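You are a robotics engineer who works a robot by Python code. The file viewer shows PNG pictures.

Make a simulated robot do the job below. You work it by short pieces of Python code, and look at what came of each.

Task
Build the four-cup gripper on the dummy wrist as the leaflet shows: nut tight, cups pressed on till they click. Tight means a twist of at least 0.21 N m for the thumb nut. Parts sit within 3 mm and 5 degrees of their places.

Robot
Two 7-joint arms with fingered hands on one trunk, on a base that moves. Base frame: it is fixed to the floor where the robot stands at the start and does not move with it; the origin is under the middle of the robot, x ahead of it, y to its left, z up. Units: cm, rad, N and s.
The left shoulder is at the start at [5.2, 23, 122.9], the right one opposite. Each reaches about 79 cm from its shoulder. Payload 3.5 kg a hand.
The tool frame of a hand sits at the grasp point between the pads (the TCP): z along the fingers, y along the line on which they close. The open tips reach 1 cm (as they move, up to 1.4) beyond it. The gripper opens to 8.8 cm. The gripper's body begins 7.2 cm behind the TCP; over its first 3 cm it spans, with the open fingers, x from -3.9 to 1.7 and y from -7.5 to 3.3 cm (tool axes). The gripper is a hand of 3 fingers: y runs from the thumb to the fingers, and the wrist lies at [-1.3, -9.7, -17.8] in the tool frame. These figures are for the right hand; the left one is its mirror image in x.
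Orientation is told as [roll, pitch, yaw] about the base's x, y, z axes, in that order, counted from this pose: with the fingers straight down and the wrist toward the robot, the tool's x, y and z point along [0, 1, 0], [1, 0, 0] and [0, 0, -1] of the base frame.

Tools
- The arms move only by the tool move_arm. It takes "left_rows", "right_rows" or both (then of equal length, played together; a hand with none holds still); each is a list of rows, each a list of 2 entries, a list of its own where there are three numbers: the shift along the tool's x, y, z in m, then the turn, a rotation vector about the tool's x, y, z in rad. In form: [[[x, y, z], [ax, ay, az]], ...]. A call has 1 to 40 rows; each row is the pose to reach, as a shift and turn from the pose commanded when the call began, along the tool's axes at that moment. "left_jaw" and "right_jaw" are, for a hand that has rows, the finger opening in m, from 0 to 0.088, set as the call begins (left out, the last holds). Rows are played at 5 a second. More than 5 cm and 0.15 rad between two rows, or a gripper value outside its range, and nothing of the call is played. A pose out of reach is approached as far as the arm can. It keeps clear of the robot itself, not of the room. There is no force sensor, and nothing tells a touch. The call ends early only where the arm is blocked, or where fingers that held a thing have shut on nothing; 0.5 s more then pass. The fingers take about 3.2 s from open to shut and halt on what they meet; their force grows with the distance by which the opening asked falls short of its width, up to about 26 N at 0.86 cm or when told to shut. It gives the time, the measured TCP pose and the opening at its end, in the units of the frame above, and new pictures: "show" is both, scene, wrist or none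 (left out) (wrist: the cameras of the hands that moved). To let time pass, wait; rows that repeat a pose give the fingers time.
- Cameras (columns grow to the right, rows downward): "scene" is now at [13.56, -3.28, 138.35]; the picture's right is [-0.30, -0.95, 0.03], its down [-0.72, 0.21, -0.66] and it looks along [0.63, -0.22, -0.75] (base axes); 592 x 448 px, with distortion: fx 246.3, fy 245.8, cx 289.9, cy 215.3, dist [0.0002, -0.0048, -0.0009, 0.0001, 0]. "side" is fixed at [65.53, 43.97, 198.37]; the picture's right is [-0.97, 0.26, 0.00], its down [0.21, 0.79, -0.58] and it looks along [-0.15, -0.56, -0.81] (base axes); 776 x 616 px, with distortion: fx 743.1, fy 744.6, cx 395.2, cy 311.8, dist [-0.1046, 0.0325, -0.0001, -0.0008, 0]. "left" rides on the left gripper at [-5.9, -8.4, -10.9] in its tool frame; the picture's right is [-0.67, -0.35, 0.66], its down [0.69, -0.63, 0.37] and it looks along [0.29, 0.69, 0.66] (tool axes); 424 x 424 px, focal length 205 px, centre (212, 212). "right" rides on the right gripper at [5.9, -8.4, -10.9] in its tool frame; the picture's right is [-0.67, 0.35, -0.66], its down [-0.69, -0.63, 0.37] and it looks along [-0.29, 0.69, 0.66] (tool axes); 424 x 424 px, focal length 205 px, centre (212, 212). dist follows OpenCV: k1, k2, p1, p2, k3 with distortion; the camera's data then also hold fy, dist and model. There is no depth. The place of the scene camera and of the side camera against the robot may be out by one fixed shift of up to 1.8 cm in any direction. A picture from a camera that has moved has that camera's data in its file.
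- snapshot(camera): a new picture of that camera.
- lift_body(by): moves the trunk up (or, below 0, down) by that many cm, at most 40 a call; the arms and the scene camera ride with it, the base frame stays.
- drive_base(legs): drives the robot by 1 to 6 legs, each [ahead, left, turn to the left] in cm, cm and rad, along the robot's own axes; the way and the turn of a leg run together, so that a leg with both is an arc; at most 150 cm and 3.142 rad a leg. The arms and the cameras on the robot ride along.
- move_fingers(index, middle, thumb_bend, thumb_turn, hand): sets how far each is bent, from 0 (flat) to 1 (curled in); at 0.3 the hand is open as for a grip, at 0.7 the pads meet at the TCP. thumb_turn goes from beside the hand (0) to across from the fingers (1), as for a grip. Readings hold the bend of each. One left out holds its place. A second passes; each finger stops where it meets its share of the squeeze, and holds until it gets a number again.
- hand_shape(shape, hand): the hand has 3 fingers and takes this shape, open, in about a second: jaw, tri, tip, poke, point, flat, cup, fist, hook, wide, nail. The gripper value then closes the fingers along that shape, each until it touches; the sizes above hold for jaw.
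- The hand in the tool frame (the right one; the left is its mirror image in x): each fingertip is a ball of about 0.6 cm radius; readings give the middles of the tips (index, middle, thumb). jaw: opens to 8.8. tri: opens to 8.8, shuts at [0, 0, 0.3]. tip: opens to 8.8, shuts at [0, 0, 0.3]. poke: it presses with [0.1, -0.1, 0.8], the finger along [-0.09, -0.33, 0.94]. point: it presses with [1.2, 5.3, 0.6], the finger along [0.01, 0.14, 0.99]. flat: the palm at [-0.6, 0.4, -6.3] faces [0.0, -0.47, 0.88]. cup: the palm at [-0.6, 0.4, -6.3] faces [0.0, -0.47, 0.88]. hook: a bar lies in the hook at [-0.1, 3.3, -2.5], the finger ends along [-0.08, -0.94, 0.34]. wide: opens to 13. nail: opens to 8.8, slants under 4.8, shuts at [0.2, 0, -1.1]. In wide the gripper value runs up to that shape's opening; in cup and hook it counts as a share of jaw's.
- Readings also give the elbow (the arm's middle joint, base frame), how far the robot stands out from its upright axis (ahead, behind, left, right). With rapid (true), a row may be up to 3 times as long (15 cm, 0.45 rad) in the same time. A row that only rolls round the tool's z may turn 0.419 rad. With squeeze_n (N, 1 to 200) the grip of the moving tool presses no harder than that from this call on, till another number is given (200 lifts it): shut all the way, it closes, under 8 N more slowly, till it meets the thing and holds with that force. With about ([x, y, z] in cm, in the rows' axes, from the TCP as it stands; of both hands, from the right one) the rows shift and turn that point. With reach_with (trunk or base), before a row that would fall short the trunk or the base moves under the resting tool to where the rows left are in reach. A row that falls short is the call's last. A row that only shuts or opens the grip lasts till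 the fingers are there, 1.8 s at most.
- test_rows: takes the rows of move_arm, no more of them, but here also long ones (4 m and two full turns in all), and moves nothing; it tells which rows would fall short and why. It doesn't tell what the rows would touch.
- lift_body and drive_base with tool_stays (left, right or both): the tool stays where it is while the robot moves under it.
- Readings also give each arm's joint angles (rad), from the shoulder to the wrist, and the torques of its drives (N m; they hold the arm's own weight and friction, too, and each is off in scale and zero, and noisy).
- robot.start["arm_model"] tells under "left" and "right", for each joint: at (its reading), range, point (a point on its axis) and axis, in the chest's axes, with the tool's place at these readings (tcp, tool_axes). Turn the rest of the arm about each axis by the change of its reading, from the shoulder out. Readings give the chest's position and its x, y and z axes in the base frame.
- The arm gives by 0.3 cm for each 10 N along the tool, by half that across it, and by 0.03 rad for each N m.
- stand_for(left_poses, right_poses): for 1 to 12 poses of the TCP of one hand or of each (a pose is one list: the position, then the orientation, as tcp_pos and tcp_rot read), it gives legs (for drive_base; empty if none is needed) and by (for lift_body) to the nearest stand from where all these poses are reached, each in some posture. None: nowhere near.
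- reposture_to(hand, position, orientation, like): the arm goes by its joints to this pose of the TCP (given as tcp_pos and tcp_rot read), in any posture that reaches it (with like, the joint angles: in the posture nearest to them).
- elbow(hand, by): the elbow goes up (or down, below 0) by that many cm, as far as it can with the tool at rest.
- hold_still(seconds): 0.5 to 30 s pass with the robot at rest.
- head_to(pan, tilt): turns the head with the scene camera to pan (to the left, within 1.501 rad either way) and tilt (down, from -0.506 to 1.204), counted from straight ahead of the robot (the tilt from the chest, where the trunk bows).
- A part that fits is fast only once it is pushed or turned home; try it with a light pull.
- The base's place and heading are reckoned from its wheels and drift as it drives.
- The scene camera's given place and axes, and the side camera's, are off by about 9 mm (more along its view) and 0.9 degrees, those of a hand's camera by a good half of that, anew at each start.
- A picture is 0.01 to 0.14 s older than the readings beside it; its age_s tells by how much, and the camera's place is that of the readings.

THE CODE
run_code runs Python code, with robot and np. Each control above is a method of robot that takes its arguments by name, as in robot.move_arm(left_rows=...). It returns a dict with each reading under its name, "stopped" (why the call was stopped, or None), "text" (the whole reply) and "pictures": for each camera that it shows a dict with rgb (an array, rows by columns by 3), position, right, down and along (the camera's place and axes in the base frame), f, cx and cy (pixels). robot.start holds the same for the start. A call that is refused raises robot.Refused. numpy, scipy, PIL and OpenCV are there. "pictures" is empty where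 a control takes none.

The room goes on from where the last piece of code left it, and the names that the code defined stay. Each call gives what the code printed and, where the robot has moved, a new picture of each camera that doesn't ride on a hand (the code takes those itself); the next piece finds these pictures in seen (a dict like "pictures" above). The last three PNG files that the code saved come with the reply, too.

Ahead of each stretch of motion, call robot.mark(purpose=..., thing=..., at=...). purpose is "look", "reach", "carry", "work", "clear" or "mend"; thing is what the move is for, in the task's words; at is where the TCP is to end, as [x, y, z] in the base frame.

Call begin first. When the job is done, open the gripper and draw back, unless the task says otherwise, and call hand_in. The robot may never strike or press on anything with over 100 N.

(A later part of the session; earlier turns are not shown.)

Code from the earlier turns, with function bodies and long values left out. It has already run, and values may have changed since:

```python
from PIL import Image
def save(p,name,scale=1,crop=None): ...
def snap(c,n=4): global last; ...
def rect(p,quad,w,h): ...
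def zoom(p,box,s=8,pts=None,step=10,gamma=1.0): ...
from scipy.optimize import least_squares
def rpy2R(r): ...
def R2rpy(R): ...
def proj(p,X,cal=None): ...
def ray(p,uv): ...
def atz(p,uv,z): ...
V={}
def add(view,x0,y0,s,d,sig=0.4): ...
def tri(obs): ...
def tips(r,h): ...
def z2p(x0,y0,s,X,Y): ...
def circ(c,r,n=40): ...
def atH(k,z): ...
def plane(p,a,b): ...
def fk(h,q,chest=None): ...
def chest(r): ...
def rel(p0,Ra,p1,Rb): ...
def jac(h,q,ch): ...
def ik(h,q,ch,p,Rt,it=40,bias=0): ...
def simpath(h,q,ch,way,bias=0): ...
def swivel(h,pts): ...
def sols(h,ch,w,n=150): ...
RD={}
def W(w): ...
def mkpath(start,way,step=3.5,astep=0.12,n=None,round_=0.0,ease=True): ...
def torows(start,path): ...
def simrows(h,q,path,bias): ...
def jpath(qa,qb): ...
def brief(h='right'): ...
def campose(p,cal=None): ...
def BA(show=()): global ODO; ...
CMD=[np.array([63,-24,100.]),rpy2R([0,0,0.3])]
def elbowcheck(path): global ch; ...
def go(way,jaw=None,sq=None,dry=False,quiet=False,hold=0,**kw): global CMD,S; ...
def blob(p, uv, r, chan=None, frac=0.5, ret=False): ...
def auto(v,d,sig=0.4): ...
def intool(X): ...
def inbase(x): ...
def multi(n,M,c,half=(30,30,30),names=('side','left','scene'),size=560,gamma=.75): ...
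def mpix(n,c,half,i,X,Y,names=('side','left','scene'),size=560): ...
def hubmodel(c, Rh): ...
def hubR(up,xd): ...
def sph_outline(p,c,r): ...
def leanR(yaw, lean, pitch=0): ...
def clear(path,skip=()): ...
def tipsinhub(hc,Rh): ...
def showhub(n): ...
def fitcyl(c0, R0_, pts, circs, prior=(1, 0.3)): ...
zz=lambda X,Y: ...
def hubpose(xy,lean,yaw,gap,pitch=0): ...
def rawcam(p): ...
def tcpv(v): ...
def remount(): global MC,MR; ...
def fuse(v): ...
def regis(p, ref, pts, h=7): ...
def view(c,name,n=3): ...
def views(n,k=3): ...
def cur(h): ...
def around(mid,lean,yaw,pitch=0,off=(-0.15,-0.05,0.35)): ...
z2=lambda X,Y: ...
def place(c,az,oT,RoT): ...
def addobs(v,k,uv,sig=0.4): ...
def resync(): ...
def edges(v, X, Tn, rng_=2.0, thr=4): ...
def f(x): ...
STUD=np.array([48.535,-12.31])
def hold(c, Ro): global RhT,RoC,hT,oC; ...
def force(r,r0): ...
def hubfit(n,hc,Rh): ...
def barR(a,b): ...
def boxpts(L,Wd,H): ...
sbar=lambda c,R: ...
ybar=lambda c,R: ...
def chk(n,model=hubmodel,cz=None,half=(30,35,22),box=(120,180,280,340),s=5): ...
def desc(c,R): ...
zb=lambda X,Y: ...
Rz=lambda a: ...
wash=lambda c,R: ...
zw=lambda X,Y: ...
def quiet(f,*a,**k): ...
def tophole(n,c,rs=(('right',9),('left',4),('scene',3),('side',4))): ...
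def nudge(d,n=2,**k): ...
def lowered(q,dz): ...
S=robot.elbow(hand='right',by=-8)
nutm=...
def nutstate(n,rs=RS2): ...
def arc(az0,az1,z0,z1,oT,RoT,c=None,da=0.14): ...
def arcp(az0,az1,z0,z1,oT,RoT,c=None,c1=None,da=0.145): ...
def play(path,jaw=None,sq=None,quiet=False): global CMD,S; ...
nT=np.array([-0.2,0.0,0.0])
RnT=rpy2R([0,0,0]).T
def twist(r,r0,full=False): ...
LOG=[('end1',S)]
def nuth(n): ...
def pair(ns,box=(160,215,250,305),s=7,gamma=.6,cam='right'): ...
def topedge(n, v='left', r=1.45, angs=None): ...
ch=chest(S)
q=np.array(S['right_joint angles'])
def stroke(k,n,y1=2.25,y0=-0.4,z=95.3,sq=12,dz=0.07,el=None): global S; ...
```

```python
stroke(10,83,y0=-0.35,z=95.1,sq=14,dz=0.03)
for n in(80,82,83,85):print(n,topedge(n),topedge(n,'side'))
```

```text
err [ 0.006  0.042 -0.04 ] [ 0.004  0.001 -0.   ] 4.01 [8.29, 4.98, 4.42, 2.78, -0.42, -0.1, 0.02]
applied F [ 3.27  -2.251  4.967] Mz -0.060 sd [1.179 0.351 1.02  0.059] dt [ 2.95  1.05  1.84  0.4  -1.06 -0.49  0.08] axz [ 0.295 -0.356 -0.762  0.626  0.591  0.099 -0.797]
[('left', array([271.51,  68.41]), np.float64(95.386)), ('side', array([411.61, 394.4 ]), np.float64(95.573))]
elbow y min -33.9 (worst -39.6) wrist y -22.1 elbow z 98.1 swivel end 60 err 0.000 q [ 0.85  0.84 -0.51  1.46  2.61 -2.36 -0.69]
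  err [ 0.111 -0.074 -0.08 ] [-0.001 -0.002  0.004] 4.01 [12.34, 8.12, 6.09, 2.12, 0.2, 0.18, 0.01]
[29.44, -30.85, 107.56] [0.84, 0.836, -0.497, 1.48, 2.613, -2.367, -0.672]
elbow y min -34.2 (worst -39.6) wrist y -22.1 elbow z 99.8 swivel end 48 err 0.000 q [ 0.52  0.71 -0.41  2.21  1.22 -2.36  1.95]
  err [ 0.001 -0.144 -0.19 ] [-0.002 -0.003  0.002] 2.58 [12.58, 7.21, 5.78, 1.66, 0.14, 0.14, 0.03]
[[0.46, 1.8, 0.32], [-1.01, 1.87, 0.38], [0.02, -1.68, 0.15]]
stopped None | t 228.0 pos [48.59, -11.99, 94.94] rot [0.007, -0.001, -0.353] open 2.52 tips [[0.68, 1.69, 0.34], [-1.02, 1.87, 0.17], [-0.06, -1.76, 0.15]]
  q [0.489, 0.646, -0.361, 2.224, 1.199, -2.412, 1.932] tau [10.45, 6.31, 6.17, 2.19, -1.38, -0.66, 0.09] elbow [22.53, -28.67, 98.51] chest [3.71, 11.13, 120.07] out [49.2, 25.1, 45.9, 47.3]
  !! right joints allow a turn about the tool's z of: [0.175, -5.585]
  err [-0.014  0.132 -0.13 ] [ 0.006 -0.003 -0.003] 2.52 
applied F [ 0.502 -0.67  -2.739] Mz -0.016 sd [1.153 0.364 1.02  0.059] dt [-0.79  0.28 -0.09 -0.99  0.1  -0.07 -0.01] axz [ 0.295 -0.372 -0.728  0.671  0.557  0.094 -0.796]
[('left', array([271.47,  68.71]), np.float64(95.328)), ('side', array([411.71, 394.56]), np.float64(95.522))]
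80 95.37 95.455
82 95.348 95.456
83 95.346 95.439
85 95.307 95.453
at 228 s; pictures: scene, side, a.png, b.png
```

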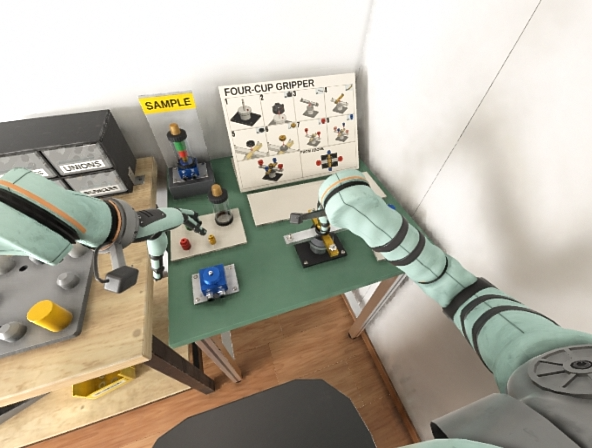

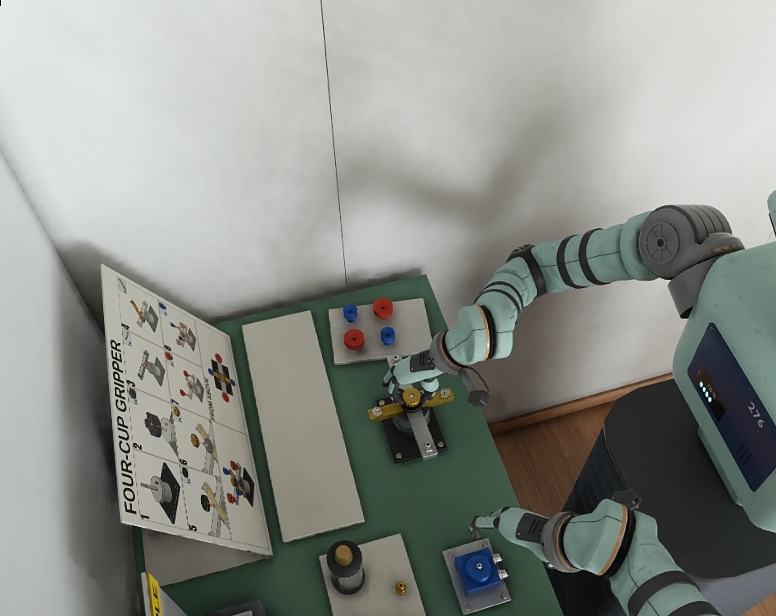

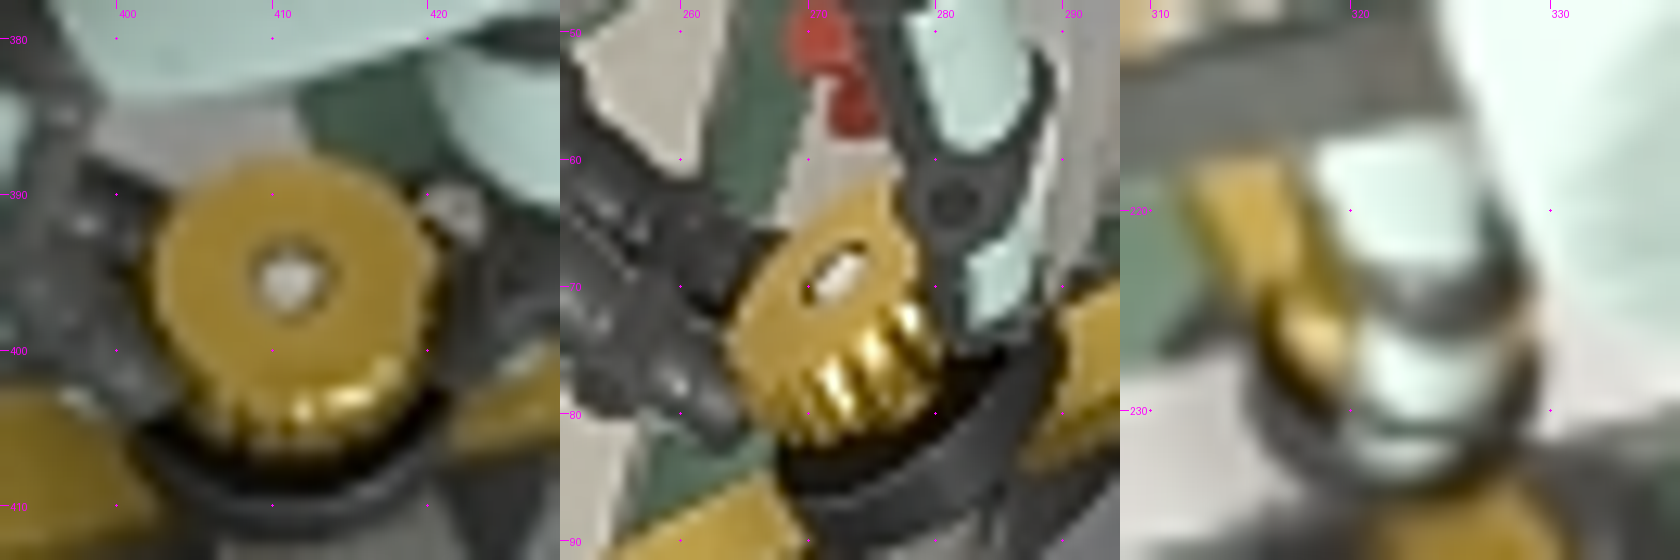

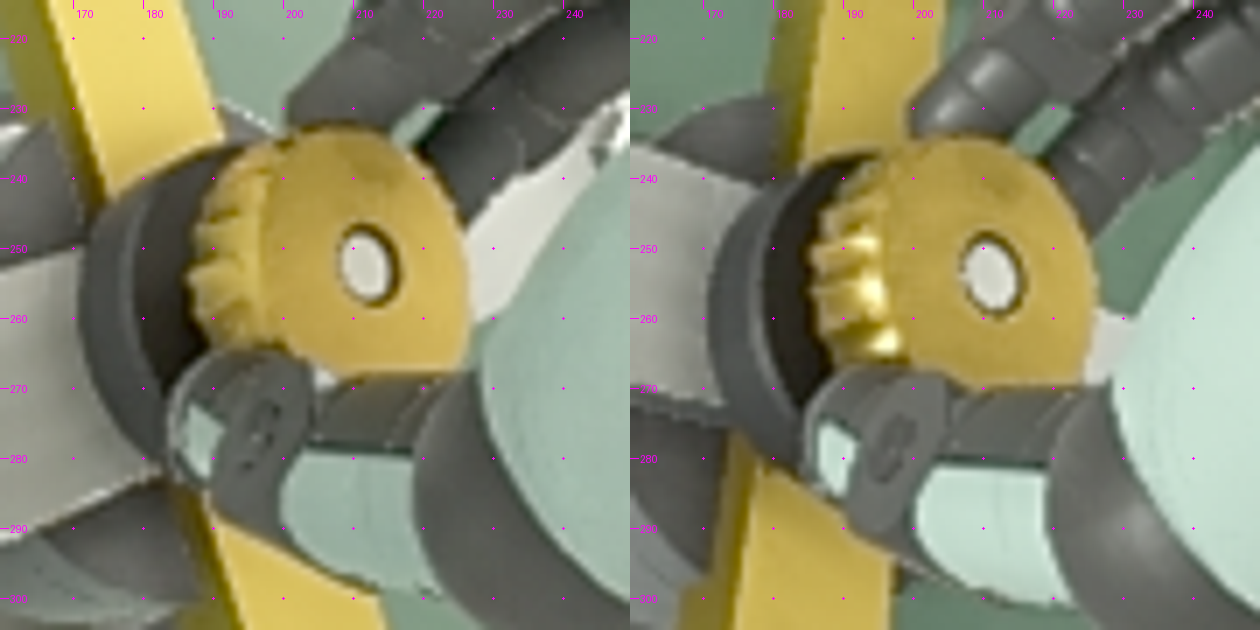

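```python
view('left','left85',10)
M=np.r_[nutm(np.array([*STUD,95.31-1.6]),np.eye(3)),wash(np.array([*STUD,93.05]),np.eye(3))]
im=Image.new('RGB',(1600,800))
im.paste(zoom(V['left85'],(256,56,296,96),20,gamma=.5),(0,0));im.paste(zoom(V['left85'],(256,56,296,96),20,proj(V['left85'],M),gamma=.5),(800,0));im.save('a.png')
pair((58,68,77,83),(256,56,296,96),10,.5,'left').save('b.png')
for k,r in LOG: print(k,r['right_joint torques'],r['right_fingertips'],r['right_tcp_pos'])
```

```text
nutm=lambda c,R:c+np.r_[circ([0,0,0.6],1.45,24),circ([0,0,1.6],1.45,24),[[0,0,1.6]]]@R.T

end1 [8.47, 3.92, 3.36, 1.94, -0.64, -0.08, 0.1] [[0.51, 1.72, 0.39], [-0.9, 1.87, 0.31], [0.02, -1.81, 0.25]] [48.47, -11.91, 95.37]
open1 [8.29, 4.17, 3.5, 3.16, -0.41, -0.11, 0.03] [[0.47, 2.7, 0.4], [-1.06, 2.63, 0.32], [0.04, -2.72, 0.27]] [48.73, -11.98, 95.15]
grip2 [12.68, 8.13, 5.75, 2.55, 0.31, 0.3, 0.07] [[0.65, 1.85, 0.28], [-0.93, 1.71, 0.34], [-0.02, -1.78, 0.17]] [48.53, -12.43, 95.31]
end2 [9.24, 4.91, 4.51, 2.25, -0.64, -0.03, 0.08] [[0.52, 1.66, 0.34], [-1.0, 1.72, 0.32], [-0.01, -1.77, 0.3]] [48.64, -12.04, 95.19]
open2 [8.94, 4.29, 4.25, 2.64, -0.43, -0.13, 0.02] [[0.49, 2.52, 0.28], [-0.98, 2.61, 0.27], [0.01, -2.7, 0.22]] [48.53, -12.05, 95.16]
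grip3 [12.25, 7.12, 6.1, 2.07, 0.19, 0.3, 0.03] [[0.51, 1.82, 0.3], [-0.93, 2.06, 0.32], [0.03, -1.8, 0.24]] [48.37, -12.68, 95.25]
end3 [8.71, 7.37, 6.32, 2.19, -1.39, -0.83, -0.02] [[0.6, 1.66, 0.28], [-1.04, 1.84, 0.29], [-0.02, -1.8, 0.16]] [48.64, -11.94, 95.25]
open3 [8.46, 5.68, 4.67, 2.77, -0.44, -0.14, 0.01] [[0.49, 2.49, 0.29], [-0.92, 2.57, 0.32], [-0.12, -2.65, 0.14]] [48.5, -12.16, 95.23]
grip4 [13.02, 7.92, 6.13, 2.19, 0.31, 0.29, 0.05] [[0.42, 1.85, 0.34], [-0.98, 1.78, 0.23], [0.02, -1.69, 0.22]] [48.49, -12.53, 95.07]
end4 [10.4, 6.48, 6.28, 1.83, -1.31, -0.59, 0.06] [[0.43, 1.72, 0.34], [-0.88, 1.79, 0.32], [-0.09, -1.76, 0.23]] [48.67, -12.0, 95.14]
open4 [8.49, 5.96, 5.01, 2.6, -0.43, -0.11, 0.02] [[0.54, 2.49, 0.29], [-0.88, 2.62, 0.27], [0.01, -2.73, 0.2]] [48.49, -12.16, 95.26]
grip5 [12.7, 7.69, 6.23, 1.53, 0.06, 0.14, 0.03] [[0.59, 1.85, 0.37], [-0.89, 2.02, 0.27], [-0.02, -1.65, 0.19]] [48.54, -12.52, 95.22]
end5 [9.9, 7.18, 6.47, 1.34, -1.39, -0.69, 0.0] [[0.61, 1.71, 0.27], [-0.91, 1.87, 0.25], [-0.12, -1.8, 0.21]] [48.44, -12.02, 95.23]
open5 [8.57, 6.06, 5.21, 2.38, -0.45, -0.11, 0.03] [[0.47, 2.43, 0.21], [-0.92, 2.61, 0.32], [-0.04, -2.76, 0.29]] [48.47, -12.05, 95.22]
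grip6 [12.51, 7.87, 6.64, 2.0, 0.23, 0.36, 0.02] [[0.54, 1.79, 0.32], [-1.02, 1.85, 0.29], [0.06, -1.74, 0.21]] [48.36, -12.66, 95.13]
end6 [10.69, 7.57, 7.21, 1.61, -1.73, -0.93, 0.08] [[0.61, 1.63, 0.35], [-0.9, 1.69, 0.33], [0.0, -1.73, 0.15]] [48.58, -12.11, 95.03]
open6 [8.65, 6.21, 5.31, 2.32, -0.47, -0.07, 0.01] [[0.51, 2.65, 0.3], [-0.9, 2.65, 0.23], [-0.02, -2.66, 0.12]] [48.65, -12.22, 95.03]
grip7 [12.17, 7.93, 6.37, 2.01, 0.21, 0.33, 0.01] [[0.5, 1.72, 0.35], [-1.07, 1.79, 0.31], [0.04, -1.65, 0.2]] [48.37, -12.44, 95.21]
end7 [8.74, 7.08, 6.71, 0.88, -1.26, -0.59, 0.03] [[0.56, 1.66, 0.27], [-0.86, 1.7, 0.28], [-0.03, -1.87, 0.22]] [48.64, -12.09, 95.07]
open7 [8.59, 6.65, 5.45, 2.29, -0.44, -0.12, 0.02] [[0.53, 2.59, 0.27], [-0.9, 2.56, 0.33], [-0.04, -2.82, 0.18]] [48.8, -12.17, 95.09]
grip8 [12.6, 8.04, 6.61, 1.4, 0.04, 0.14, 0.01] [[0.47, 1.84, 0.26], [-0.95, 2.0, 0.25], [0.0, -1.65, 0.27]] [48.39, -12.6, 95.24]
end8 [10.23, 7.54, 6.89, 1.29, -1.41, -0.79, 0.01] [[0.5, 1.58, 0.42], [-0.9, 1.82, 0.24], [0.05, -1.78, 0.23]] [48.59, -12.06, 95.23]
open8 [8.76, 6.26, 5.6, 2.08, -0.49, -0.09, 0.01] [[0.49, 2.53, 0.26], [-0.94, 2.57, 0.27], [-0.02, -2.75, 0.28]] [48.57, -12.07, 94.98]
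grip9 [12.04, 7.75, 6.08, 2.54, 0.32, 0.39, 0.04] [[0.44, 1.79, 0.32], [-1.0, 1.78, 0.29], [-0.02, -1.78, 0.2]] [48.43, -12.44, 94.99]
end9 [11.24, 6.03, 6.26, 3.18, -1.48, -0.59, 0.1] [[0.68, 1.58, 0.35], [-0.92, 1.65, 0.22], [-0.14, -1.88, 0.21]] [48.53, -12.06, 95.02]
open9 [8.29, 4.98, 4.42, 2.78, -0.42, -0.1, 0.02] [[0.5, 2.5, 0.28], [-0.97, 2.46, 0.25], [-0.09, -2.75, 0.16]] [48.61, -12.08, 95.02]
grip10 [12.58, 7.21, 5.78, 1.66, 0.14, 0.14, 0.03] [[0.46, 1.8, 0.32], [-1.01, 1.87, 0.38], [0.02, -1.68, 0.15]] [48.38, -12.58, 94.91]
end10 [10.45, 6.31, 6.17, 2.19, -1.38, -0.66, 0.09] [[0.68, 1.69, 0.34], [-1.02, 1.87, 0.17], [-0.06, -1.76, 0.15]] [48.59, -11.99, 94.94]
at 228 s; pictures: a.png, b.png
```

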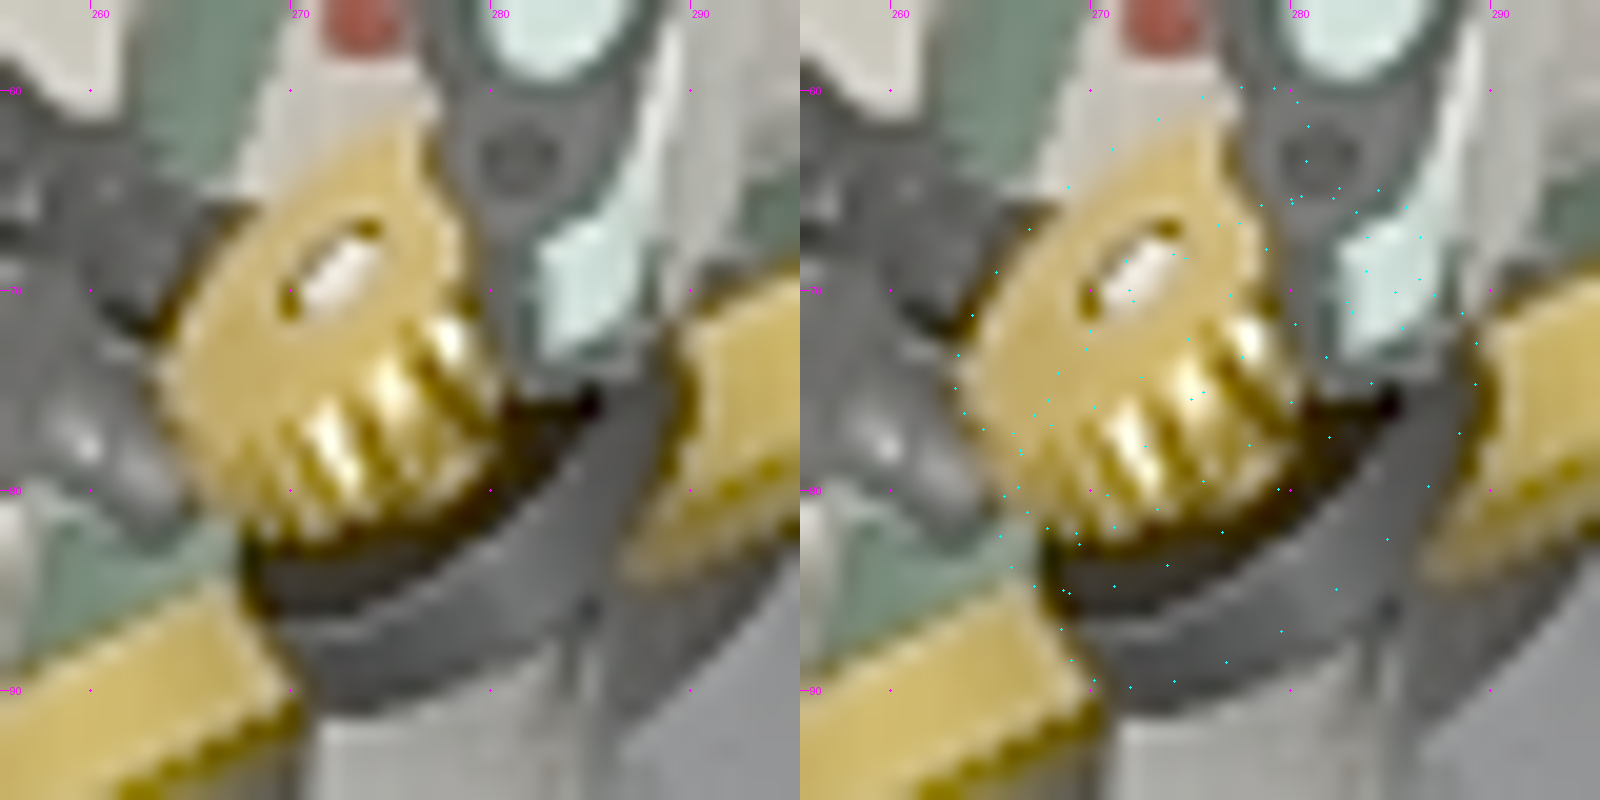

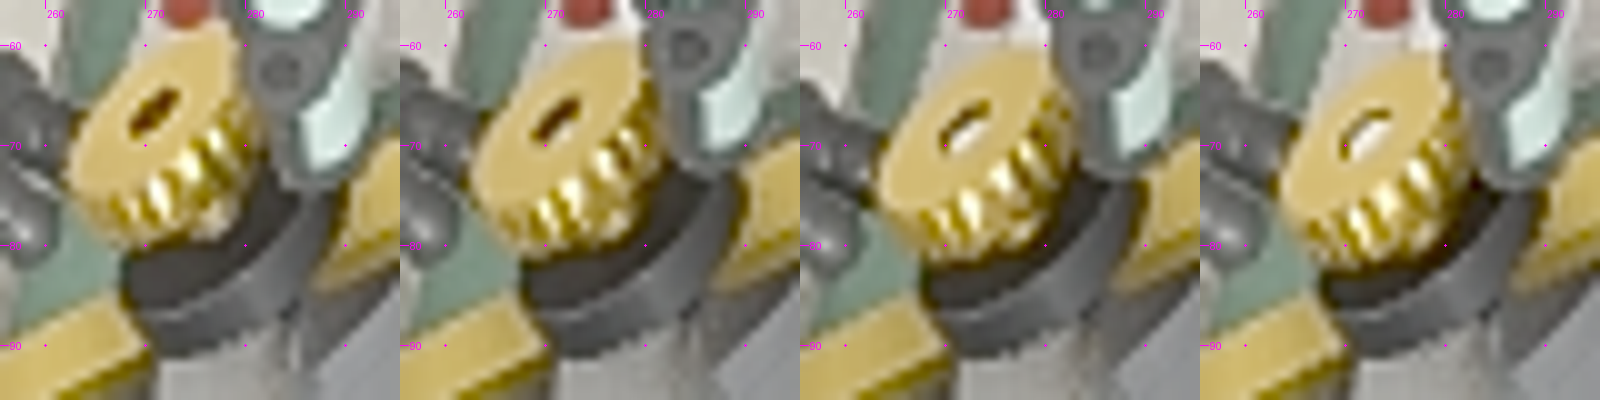

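```python
stroke(11,86,y0=-0.35,z=95.12,sq=15,dz=0.02)
for n in(83,85,86,88):print(n,topedge(n),topedge(n,'side'))
```

```text
err [ 0.066 -0.008 -0.1  ] [ 0.001 -0.    -0.003] 3.98 [8.38, 5.34, 4.74, 2.72, -0.43, -0.15, 0.04]
applied F [ 4.063 -2.521  1.959] Mz -0.031 sd [1.153 0.364 1.02  0.059] dt [ 2.07  0.97  1.43 -0.53 -0.95 -0.51  0.05] axz [ 0.295 -0.372 -0.728  0.671  0.557  0.094 -0.796]
[('left', array([271.78,  68.55]), np.float64(95.349)), ('side', array([411.73, 394.55]), np.float64(95.524))]
elbow y min -34.6 (worst -39.7) wrist y -22.1 elbow z 99.0 swivel end 61 err 0.000 q [ 0.86  0.85 -0.53  1.47  2.61 -2.33 -0.7 ]
  err [ 0.081 -0.014 -0.17 ] [-0.     0.002 -0.004] 4.03 [12.23, 7.67, 5.97, 2.24, 0.09, 0.25, 0.07]
[29.42, -31.12, 107.77] [0.845, 0.843, -0.515, 1.478, 2.608, -2.344, -0.684]
elbow y min -34.7 (worst -39.7) wrist y -22.1 elbow z 100.5 swivel end 50 err 0.000 q [ 0.53  0.73 -0.43  2.21  1.22 -2.34  1.97]
  err [ 0.031 -0.034 -0.18 ] [-0.     0.002 -0.004] 2.5 [12.95, 7.15, 6.03, 1.72, 0.16, 0.23, 0.03]
[[0.56, 1.82, 0.22], [-0.91, 1.9, 0.32], [-0.05, -1.67, 0.18]]
stopped None | t 239.0 pos [48.42, -12.31, 95.11] rot [0.008, -0.003, -0.352] open 2.28 tips [[0.39, 1.65, 0.24], [-0.84, 1.75, 0.2], [0.09, -1.94, 0.2]]
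  q [0.506, 0.696, -0.393, 2.222, 1.211, -2.37, 1.95] tau [11.18, 4.21, 5.25, 2.37, -0.88, 0.53, 0.37] elbow [22.94, -30.12, 99.6] chest [3.59, 11.07, 120.17] out [49.2, 25.1, 45.7, 48.5]
  !! right joints allow a turn about the tool's z of: [0.175, -5.585]
  err [-0.184 -0.188  0.01 ] [ 0.006 -0.006 -0.002] 2.28 
applied F [ 3.923  5.934 -2.434] Mz -0.102 sd [1.116 0.37  1.019 0.06 ] dt [ 0.73 -2.1  -0.92  0.18  0.5   1.19  0.28] axz [ 0.295 -0.388 -0.692  0.711  0.519  0.092 -0.796]
[('left', array([271.41,  68.87]), np.float64(95.342)), ('side', array([411.83, 394.99]), np.float64(95.387))]
83 95.346 95.439
85 95.307 95.453
86 95.312 95.432
88 95.304 95.418
at 239 s; pictures: scene, side, a.png, b.png
```

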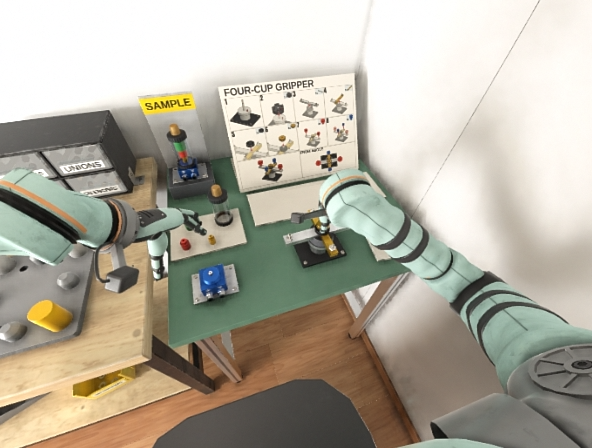

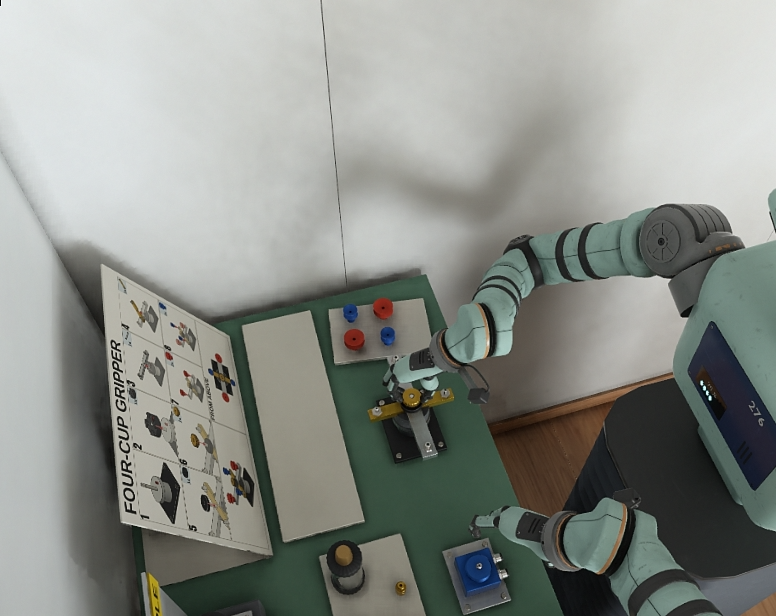

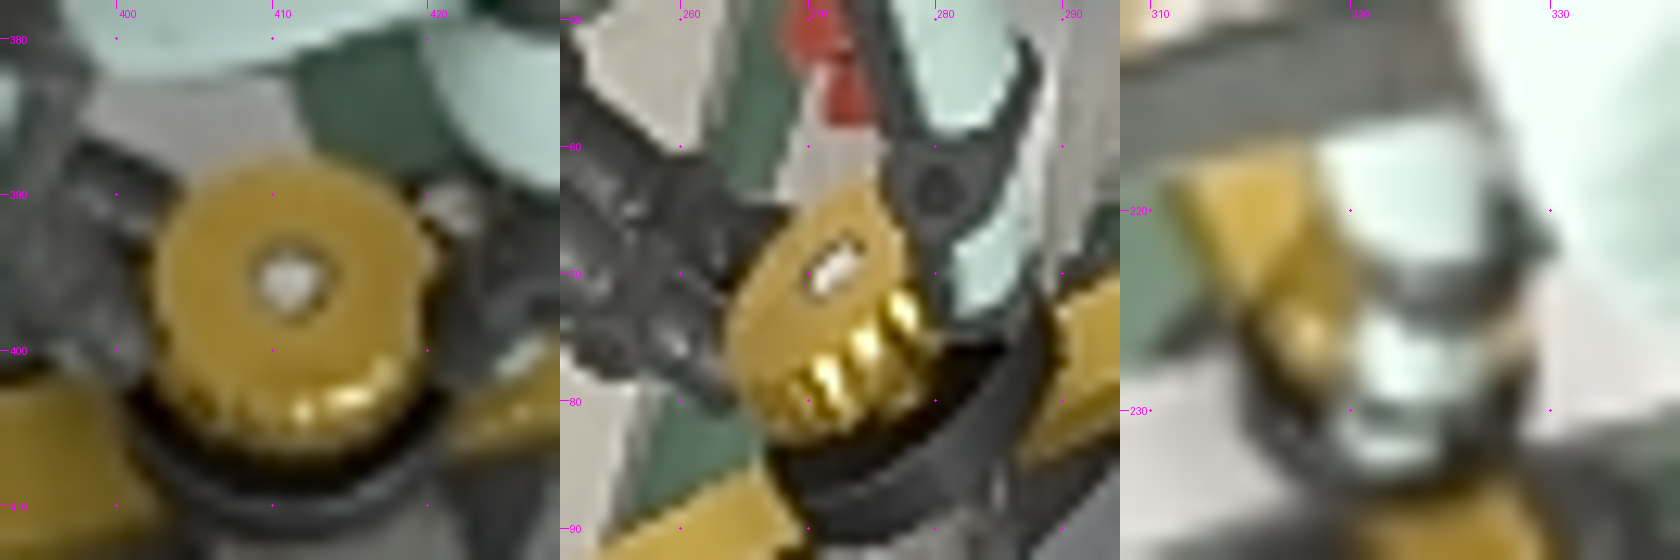

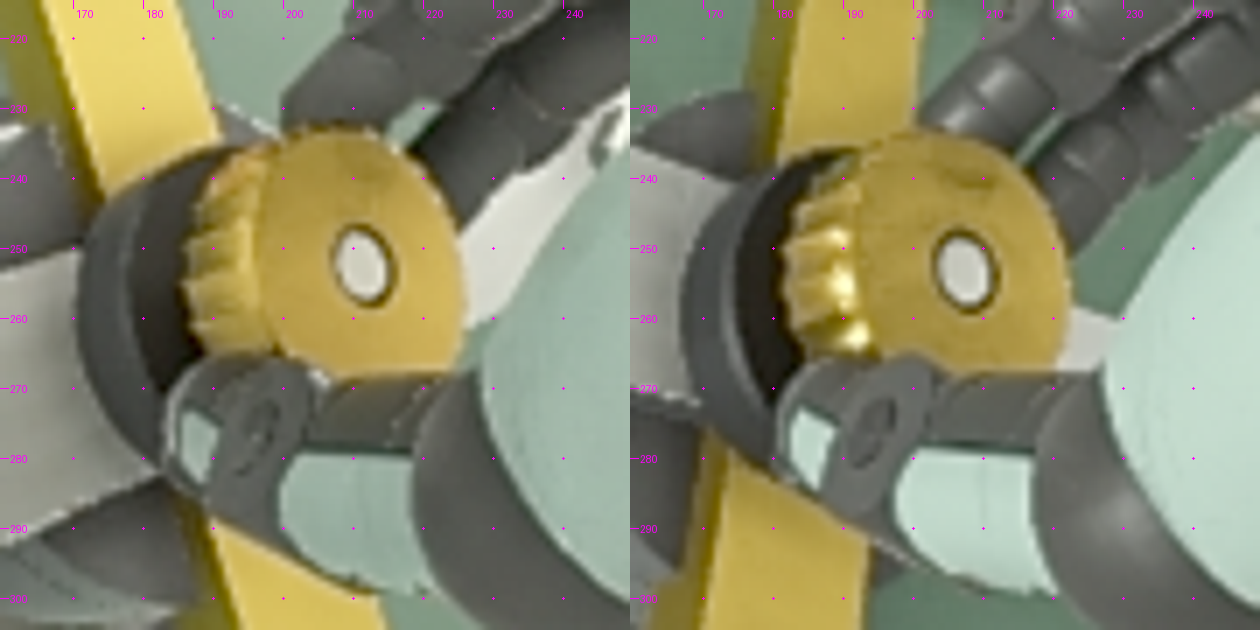

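```python
def avgr(k=12):
    rs=[robot.snapshot(camera='right') for i in range(k)]
    T=np.array([r['right_joint torques'] for r in rs]);r=dict(rs[-1]);r['right_joint torques']=T.mean(0);print('tau',T.mean(0),'sd',T.std(0),rs[0]['clock'],rs[-1]['clock']);return r
try:
    Sa=avgr()
except Exception as e:
    print(e);Sa=S
Lg=dict(LOG)
twist(Sa,Lg['open10']);twist(Sa,Lg['open4']);twist(S,Lg['open4'])
for k in range(1,11):twist(Lg['end%d'%k],Lg['open%d'%k])
pair((83,85,86,88),(256,56,296,96),10,.5,'left').save('b.png')
pair((83,85,86,88),(393,380,429,416),11,.5,'side').save('a.png')
```

```text
'right_joint torques'
applied F [ 7.784  3.491 -0.334] Mz -0.127 sd [1.116 0.37  1.019 0.06 ] dt [ 2.8  -1.13  0.51 -0.35 -0.45  0.68  0.33] axz [ 0.295 -0.388 -0.692  0.711  0.519  0.092 -0.796]
applied F [ 7.312  3.439 -0.289] Mz -0.163 sd [1.116 0.37  1.019 0.06 ] dt [ 2.69 -1.75  0.24 -0.23 -0.45  0.64  0.35] axz [ 0.295 -0.388 -0.692  0.711  0.519  0.092 -0.796]
applied F [ 7.312  3.439 -0.289] Mz -0.163 sd [1.116 0.37  1.019 0.06 ] dt [ 2.69 -1.75  0.24 -0.23 -0.45  0.64  0.35] axz [ 0.295 -0.388 -0.692  0.711  0.519  0.092 -0.796]
applied F [ 4.299 -0.639 -3.168] Mz -0.029 sd [1.308 0.332 1.023 0.06 ] dt [ 0.18 -0.25 -0.14 -1.22 -0.23  0.03  0.07] axz [ 0.296 -0.33  -0.855  0.463  0.698  0.111 -0.796]
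applied F [ 3.139  0.047 -0.935] Mz -0.008 sd [1.282 0.358 1.022 0.062] dt [ 0.3   0.62  0.26 -0.39 -0.21  0.1   0.06] axz [ 0.295 -0.361 -0.785  0.59   0.623  0.093 -0.793]
applied F [ 3.102 -3.722  1.191] Mz -0.000 sd [1.219 0.383 1.029 0.062] dt [ 0.25  1.69  1.65 -0.58 -0.95 -0.69 -0.03] axz [ 0.296 -0.389 -0.727  0.669  0.562  0.073 -0.796]
applied F [ 4.216 -2.227  1.233] Mz -0.014 sd [1.12  0.38  1.02  0.059] dt [ 1.91  0.52  1.27 -0.77 -0.88 -0.48  0.04] axz [ 0.296 -0.397 -0.681  0.722  0.513  0.085 -0.797]
applied F [ 4.286 -2.968  0.549] Mz 0.037 sd [1.057 0.379 1.02  0.057] dt [ 1.33  1.12  1.26 -1.04 -0.94 -0.58 -0.03] axz [ 0.295 -0.406 -0.643  0.759  0.472  0.091 -0.798]
applied F [ 3.294 -3.979  3.263] Mz -0.116 sd [1.037 0.382 1.02  0.058] dt [ 2.04  1.36  1.9  -0.71 -1.26 -0.86  0.07] axz [ 0.295 -0.415 -0.622  0.778  0.448  0.093 -0.797]
applied F [ 4.541 -2.459 -0.915] Mz -0.007 sd [1.011 0.392 1.022 0.058] dt [ 0.15  0.43  1.26 -1.41 -0.82 -0.47  0.01] axz [ 0.295 -0.439 -0.581  0.811  0.407  0.085 -0.798]
applied F [ 2.561 -3.265  1.975] Mz -0.031 sd [1.002 0.394 1.021 0.057] dt [ 1.47  1.28  1.29 -0.79 -0.92 -0.7   0.  ] axz [ 0.295 -0.444 -0.566  0.823  0.389  0.085 -0.798]
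applied F [ 3.27  -2.251  4.967] Mz -0.060 sd [1.179 0.351 1.02  0.059] dt [ 2.95  1.05  1.84  0.4  -1.06 -0.49  0.08] axz [ 0.295 -0.356 -0.762  0.626  0.591  0.099 -0.797]
applied F [ 4.063 -2.521  1.959] Mz -0.031 sd [1.153 0.364 1.02  0.059] dt [ 2.07  0.97  1.43 -0.53 -0.95 -0.51  0.05] axz [ 0.295 -0.372 -0.728  0.671  0.557  0.094 -0.796]
at 239 s; pictures: b.png, a.png
```

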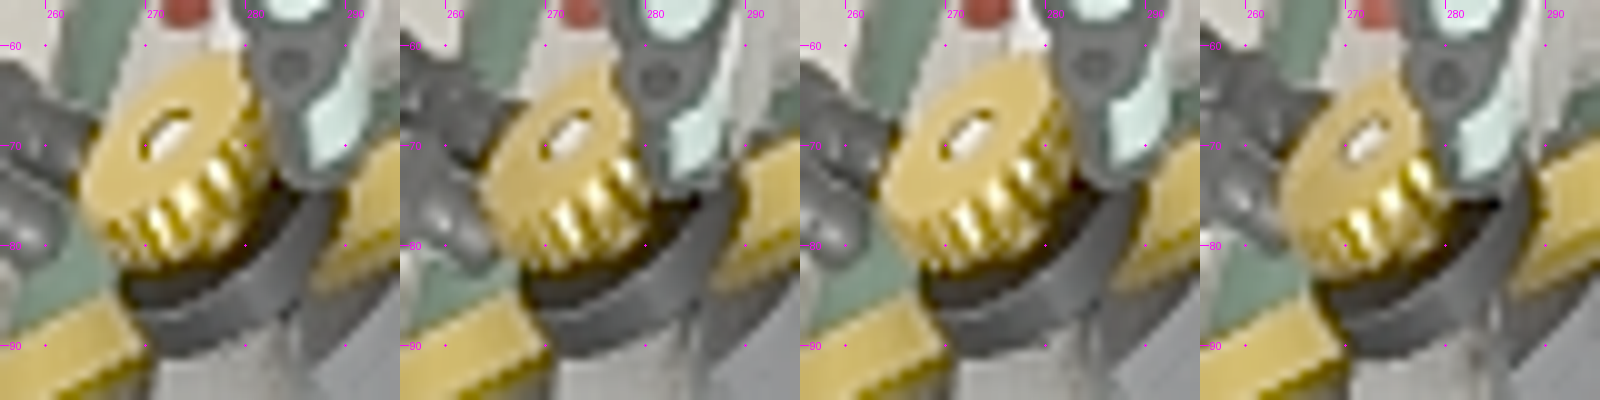

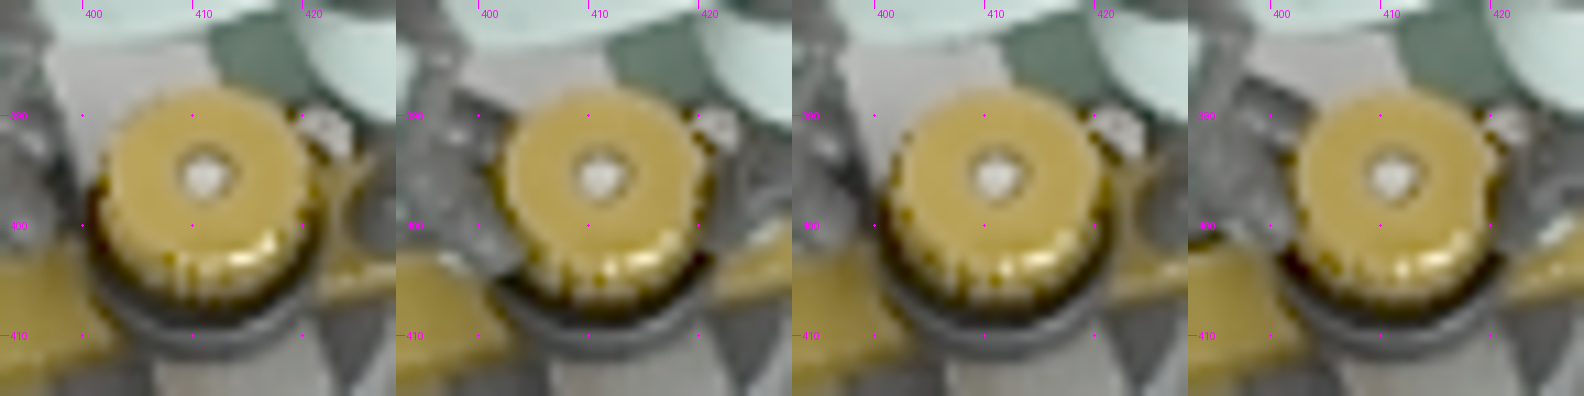

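```python
pb=arcp(-0.35,1.0,CMD[0][2],95.15,nT,RnT);o=elbowcheck(pb)
robot.mark(purpose='work',thing='thumb nut',at=[float(v) for v in pb[-1][0]])
Sg=S;play([tuple(CMD)],jaw=4.0,quiet=True);LOG.append(('open11',S));twist(Sg,S)
nuth(89);print(topedge(89))
play(pb,quiet=True);Sb=S;LOG.append(('back12',S));print(S['right_elbow'],S['right_joint angles'])
views(90,3);print('stud in tool',intool(np.array([*STUD,95.3])))
pair((89,90)).save('b.png');multi(90,None,[*STUD,95],(18,22,14)).save('a.png')
```

```text
elbow y min -35.2 (worst -39.6) wrist y -21.0 elbow z 100.0 swivel end 56 err 0.000 q [ 0.47  0.92 -0.24  1.96  1.76 -1.59  0.12]
  err [ 0.106 -0.058 -0.12 ] [ 0.003 -0.    -0.001] 3.97 [8.46, 5.49, 4.96, 2.58, -0.44, -0.15, 0.01]
applied F [ 7.364  3.569 -0.233] Mz -0.170 sd [1.116 0.37  1.019 0.06 ] dt [ 2.72 -1.28  0.29 -0.21 -0.44  0.68  0.36] axz [ 0.295 -0.388 -0.692  0.711  0.519  0.092 -0.796]
[('left', array([271.97,  68.54]), np.float64(95.339)), ('side', array([411.79, 394.59]), np.float64(95.513))]
95.311
  err [ 0.113  0.002 -0.01 ] [-0.001 -0.    -0.001] 3.98 [9.18, 7.77, 5.81, 2.16, -0.05, 0.26, 0.07]
[20.78, -34.92, 103.72] [0.464, 0.911, -0.227, 1.974, 1.766, -1.611, 0.138]
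stud in tool [-0.133  0.038 -0.155]
at 243 s; pictures: scene, side, b.png, a.png
```

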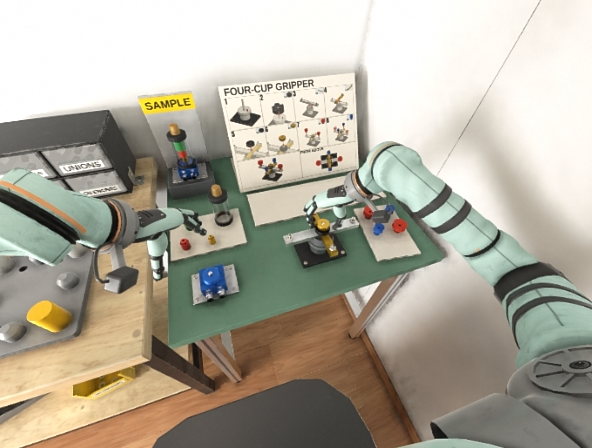

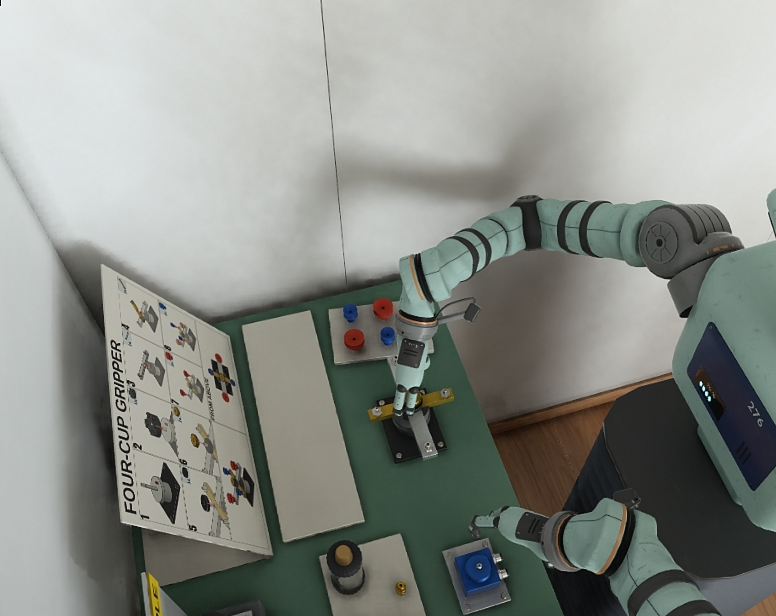

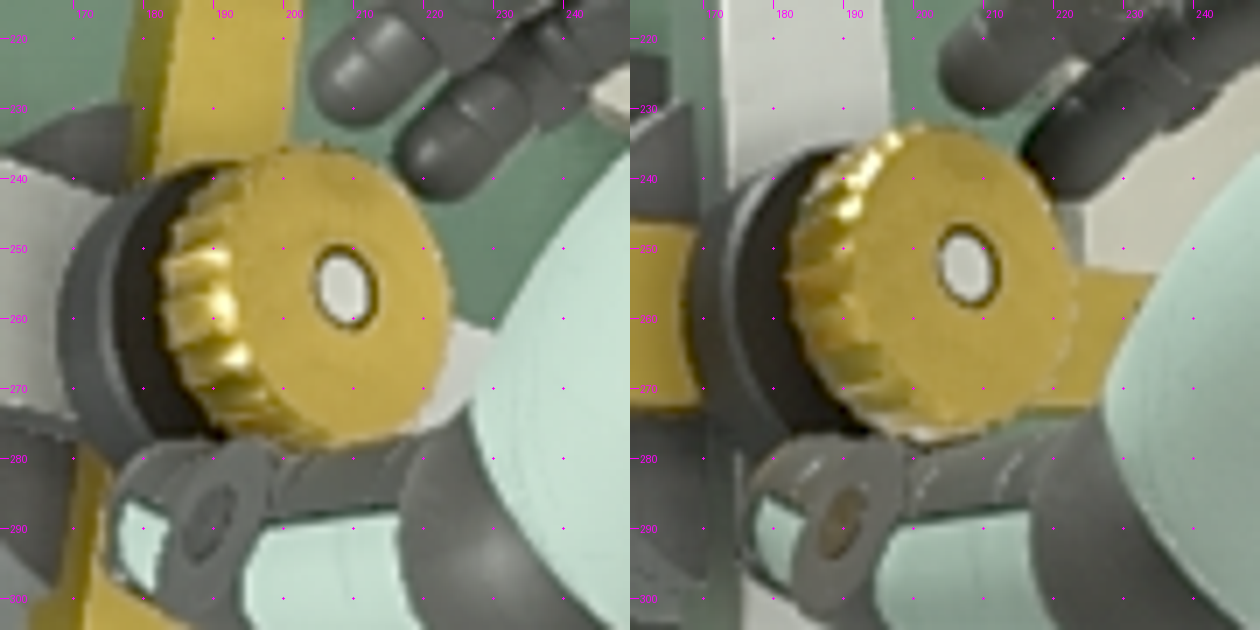

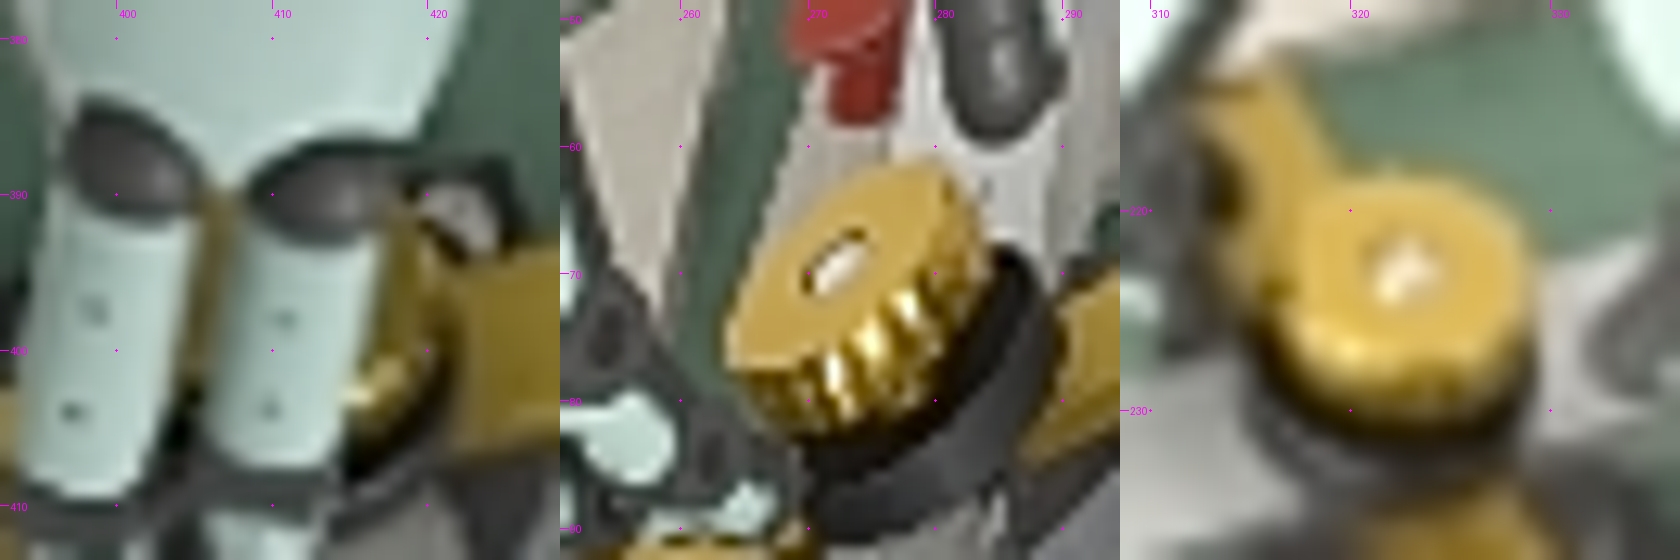

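```python
def greg(r):
    pos,R,pts,ax=fk('right',r['right_joint angles'],chest(r));A=np.zeros((7,28))
    for k in range(7):
        B=R.T if k==6 else np.array([ax[k],ax[k+1],np.cross(ax[k],ax[k+1])])
        for j in range(k+1): A[j,3*k:3*k+3]=np.cross(ax[j],B)[:,2]
    A[:,21:]=np.eye(7);return A
rs={r['clock']:r for r in RD.values() if r['right_opening']>3.7};rs.update({r['clock']:r for k,r in LOG if r['right_opening']>3.7});rs=list(rs.values())
sg=np.array([.4,.4,.25,.25,.07,.07,.025])
A=np.concatenate([greg(r)/sg[:,None] for r in rs]);b=np.concatenate([np.array(r['right_joint torques'])/sg for r in rs])
so=least_squares(lambda x:np.r_[A@x-b,0.01*x],np.zeros(28),loss='soft_l1');GX=so.x
res=(A@GX-b).reshape(-1,7)*sg;print(len(rs),'res sd',res.std(0),'mad',np.median(abs(res),0));print(res[-8:])
def base(r): return {'right_joint torques':greg(r)@GX}
twist(Sg,base(Sg));twist(S,base(S))
pa=arcp(1.0,0.6,95.15,95.15,nT,RnT,da=0.08)
robot.mark(purpose='work',thing='thumb nut',at=[float(v) for v in pa[-1][0]])
play([tuple(CMD)],jaw=1.2,sq=26,quiet=True);LOG.append(('grip12',S));print(S['right_fingertips']);twist(S,base(S));views(91,3)
play(pa);LOG.append(('t12a',S));twist(S,base(S));views(92,3)
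pair((91,92)).save('b.png');pair((90,91,92),(256,56,296,96),13,.6,'left').save('a.png')
```

```text
37 res sd [0.386 0.344 0.162 0.2   0.072 0.059 0.022] mad [0.277 0.229 0.073 0.086 0.028 0.032 0.013]
[[ 0.049 -0.059  0.02   0.016 -0.013 -0.003 -0.007]
 [-0.03  -0.112  0.02   0.032  0.001 -0.042  0.013]
 [ 0.127 -0.369  0.073 -0.084 -0.037 -0.003  0.003]
 [-0.05   0.087 -0.017  0.072  0.008 -0.036  0.013]
 [ 0.177  0.208  0.024  0.035 -0.012 -0.002  0.003]
 [ 0.143  0.093 -0.027 -0.03  -0.018  0.032 -0.017]
 [ 0.141  0.153 -0.02   0.005 -0.018  0.028  0.013]
 [-0.354  0.318  0.166  0.086  0.034  0.043 -0.047]]
applied F [ 7.072  3.442 -0.206] Mz -0.164 sd [1.116 0.37  1.019 0.06 ] dt [ 2.611 -1.448  0.308 -0.209 -0.422  0.649  0.347] axz [ 0.295 -0.388 -0.692  0.711  0.519  0.092 -0.796]
applied F [-0.038 -0.002 -0.37 ] Mz -0.055 sd [0.665 0.591 0.917 0.048] dt [ 0.354 -0.318 -0.166 -0.086 -0.034 -0.043  0.047] axz [ 0.295 -0.35  -0.559  0.811  0.378 -0.327 -0.799]
  err [0.023 0.142 0.04 ] [-0.     0.001 -0.   ] 1.87 [9.63, 9.46, 7.83, 1.0, -0.83, 0.04, 0.0]
[[0.02, 1.68, 0.29], [-1.03, 1.63, 0.35], [-0.05, -1.74, 0.19]]
applied F [ 2.166 -3.832  2.083] Mz -0.127 sd [0.67  0.583 0.921 0.048] dt [ 0.81   1.378  1.852 -1.24  -0.813 -0.262 -0.023] axz [ 0.296 -0.35  -0.558  0.812  0.377 -0.327 -0.799]
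stopped None | t 246.1 pos [48.45, -12.05, 95.07] rot [0.0, 0.0, 0.608] open 1.82 tips [[0.73, 1.52, 0.22], [-1.03, 1.63, 0.35], [-0.55, -1.76, 0.25]]
  q [0.415, 0.906, -0.243, 2.115, 1.461, -1.595, 0.613] tau [9.51, 9.08, 7.74, 1.05, -1.16, -0.12, 0.14] elbow [19.45, -35.04, 103.0] chest [3.59, 11.12, 120.19] out [49.4, 25.1, 45.9, 54.1]
  !! right joints allow a turn about the tool's z of: [1.222, -4.712]
  err [ 0.028  0.095 -0.08 ] [0.    0.    0.008] 1.82 
applied F [ 2.129 -3.809  2.31 ] Mz -0.296 sd [0.801 0.523 0.984 0.049] dt [ 1.327  1.394  1.935 -1.208 -0.985 -0.374  0.117] axz [ 0.295 -0.307 -0.575  0.81   0.396 -0.097 -0.797]
at 246 s; pictures: scene, side, b.png, a.png
```

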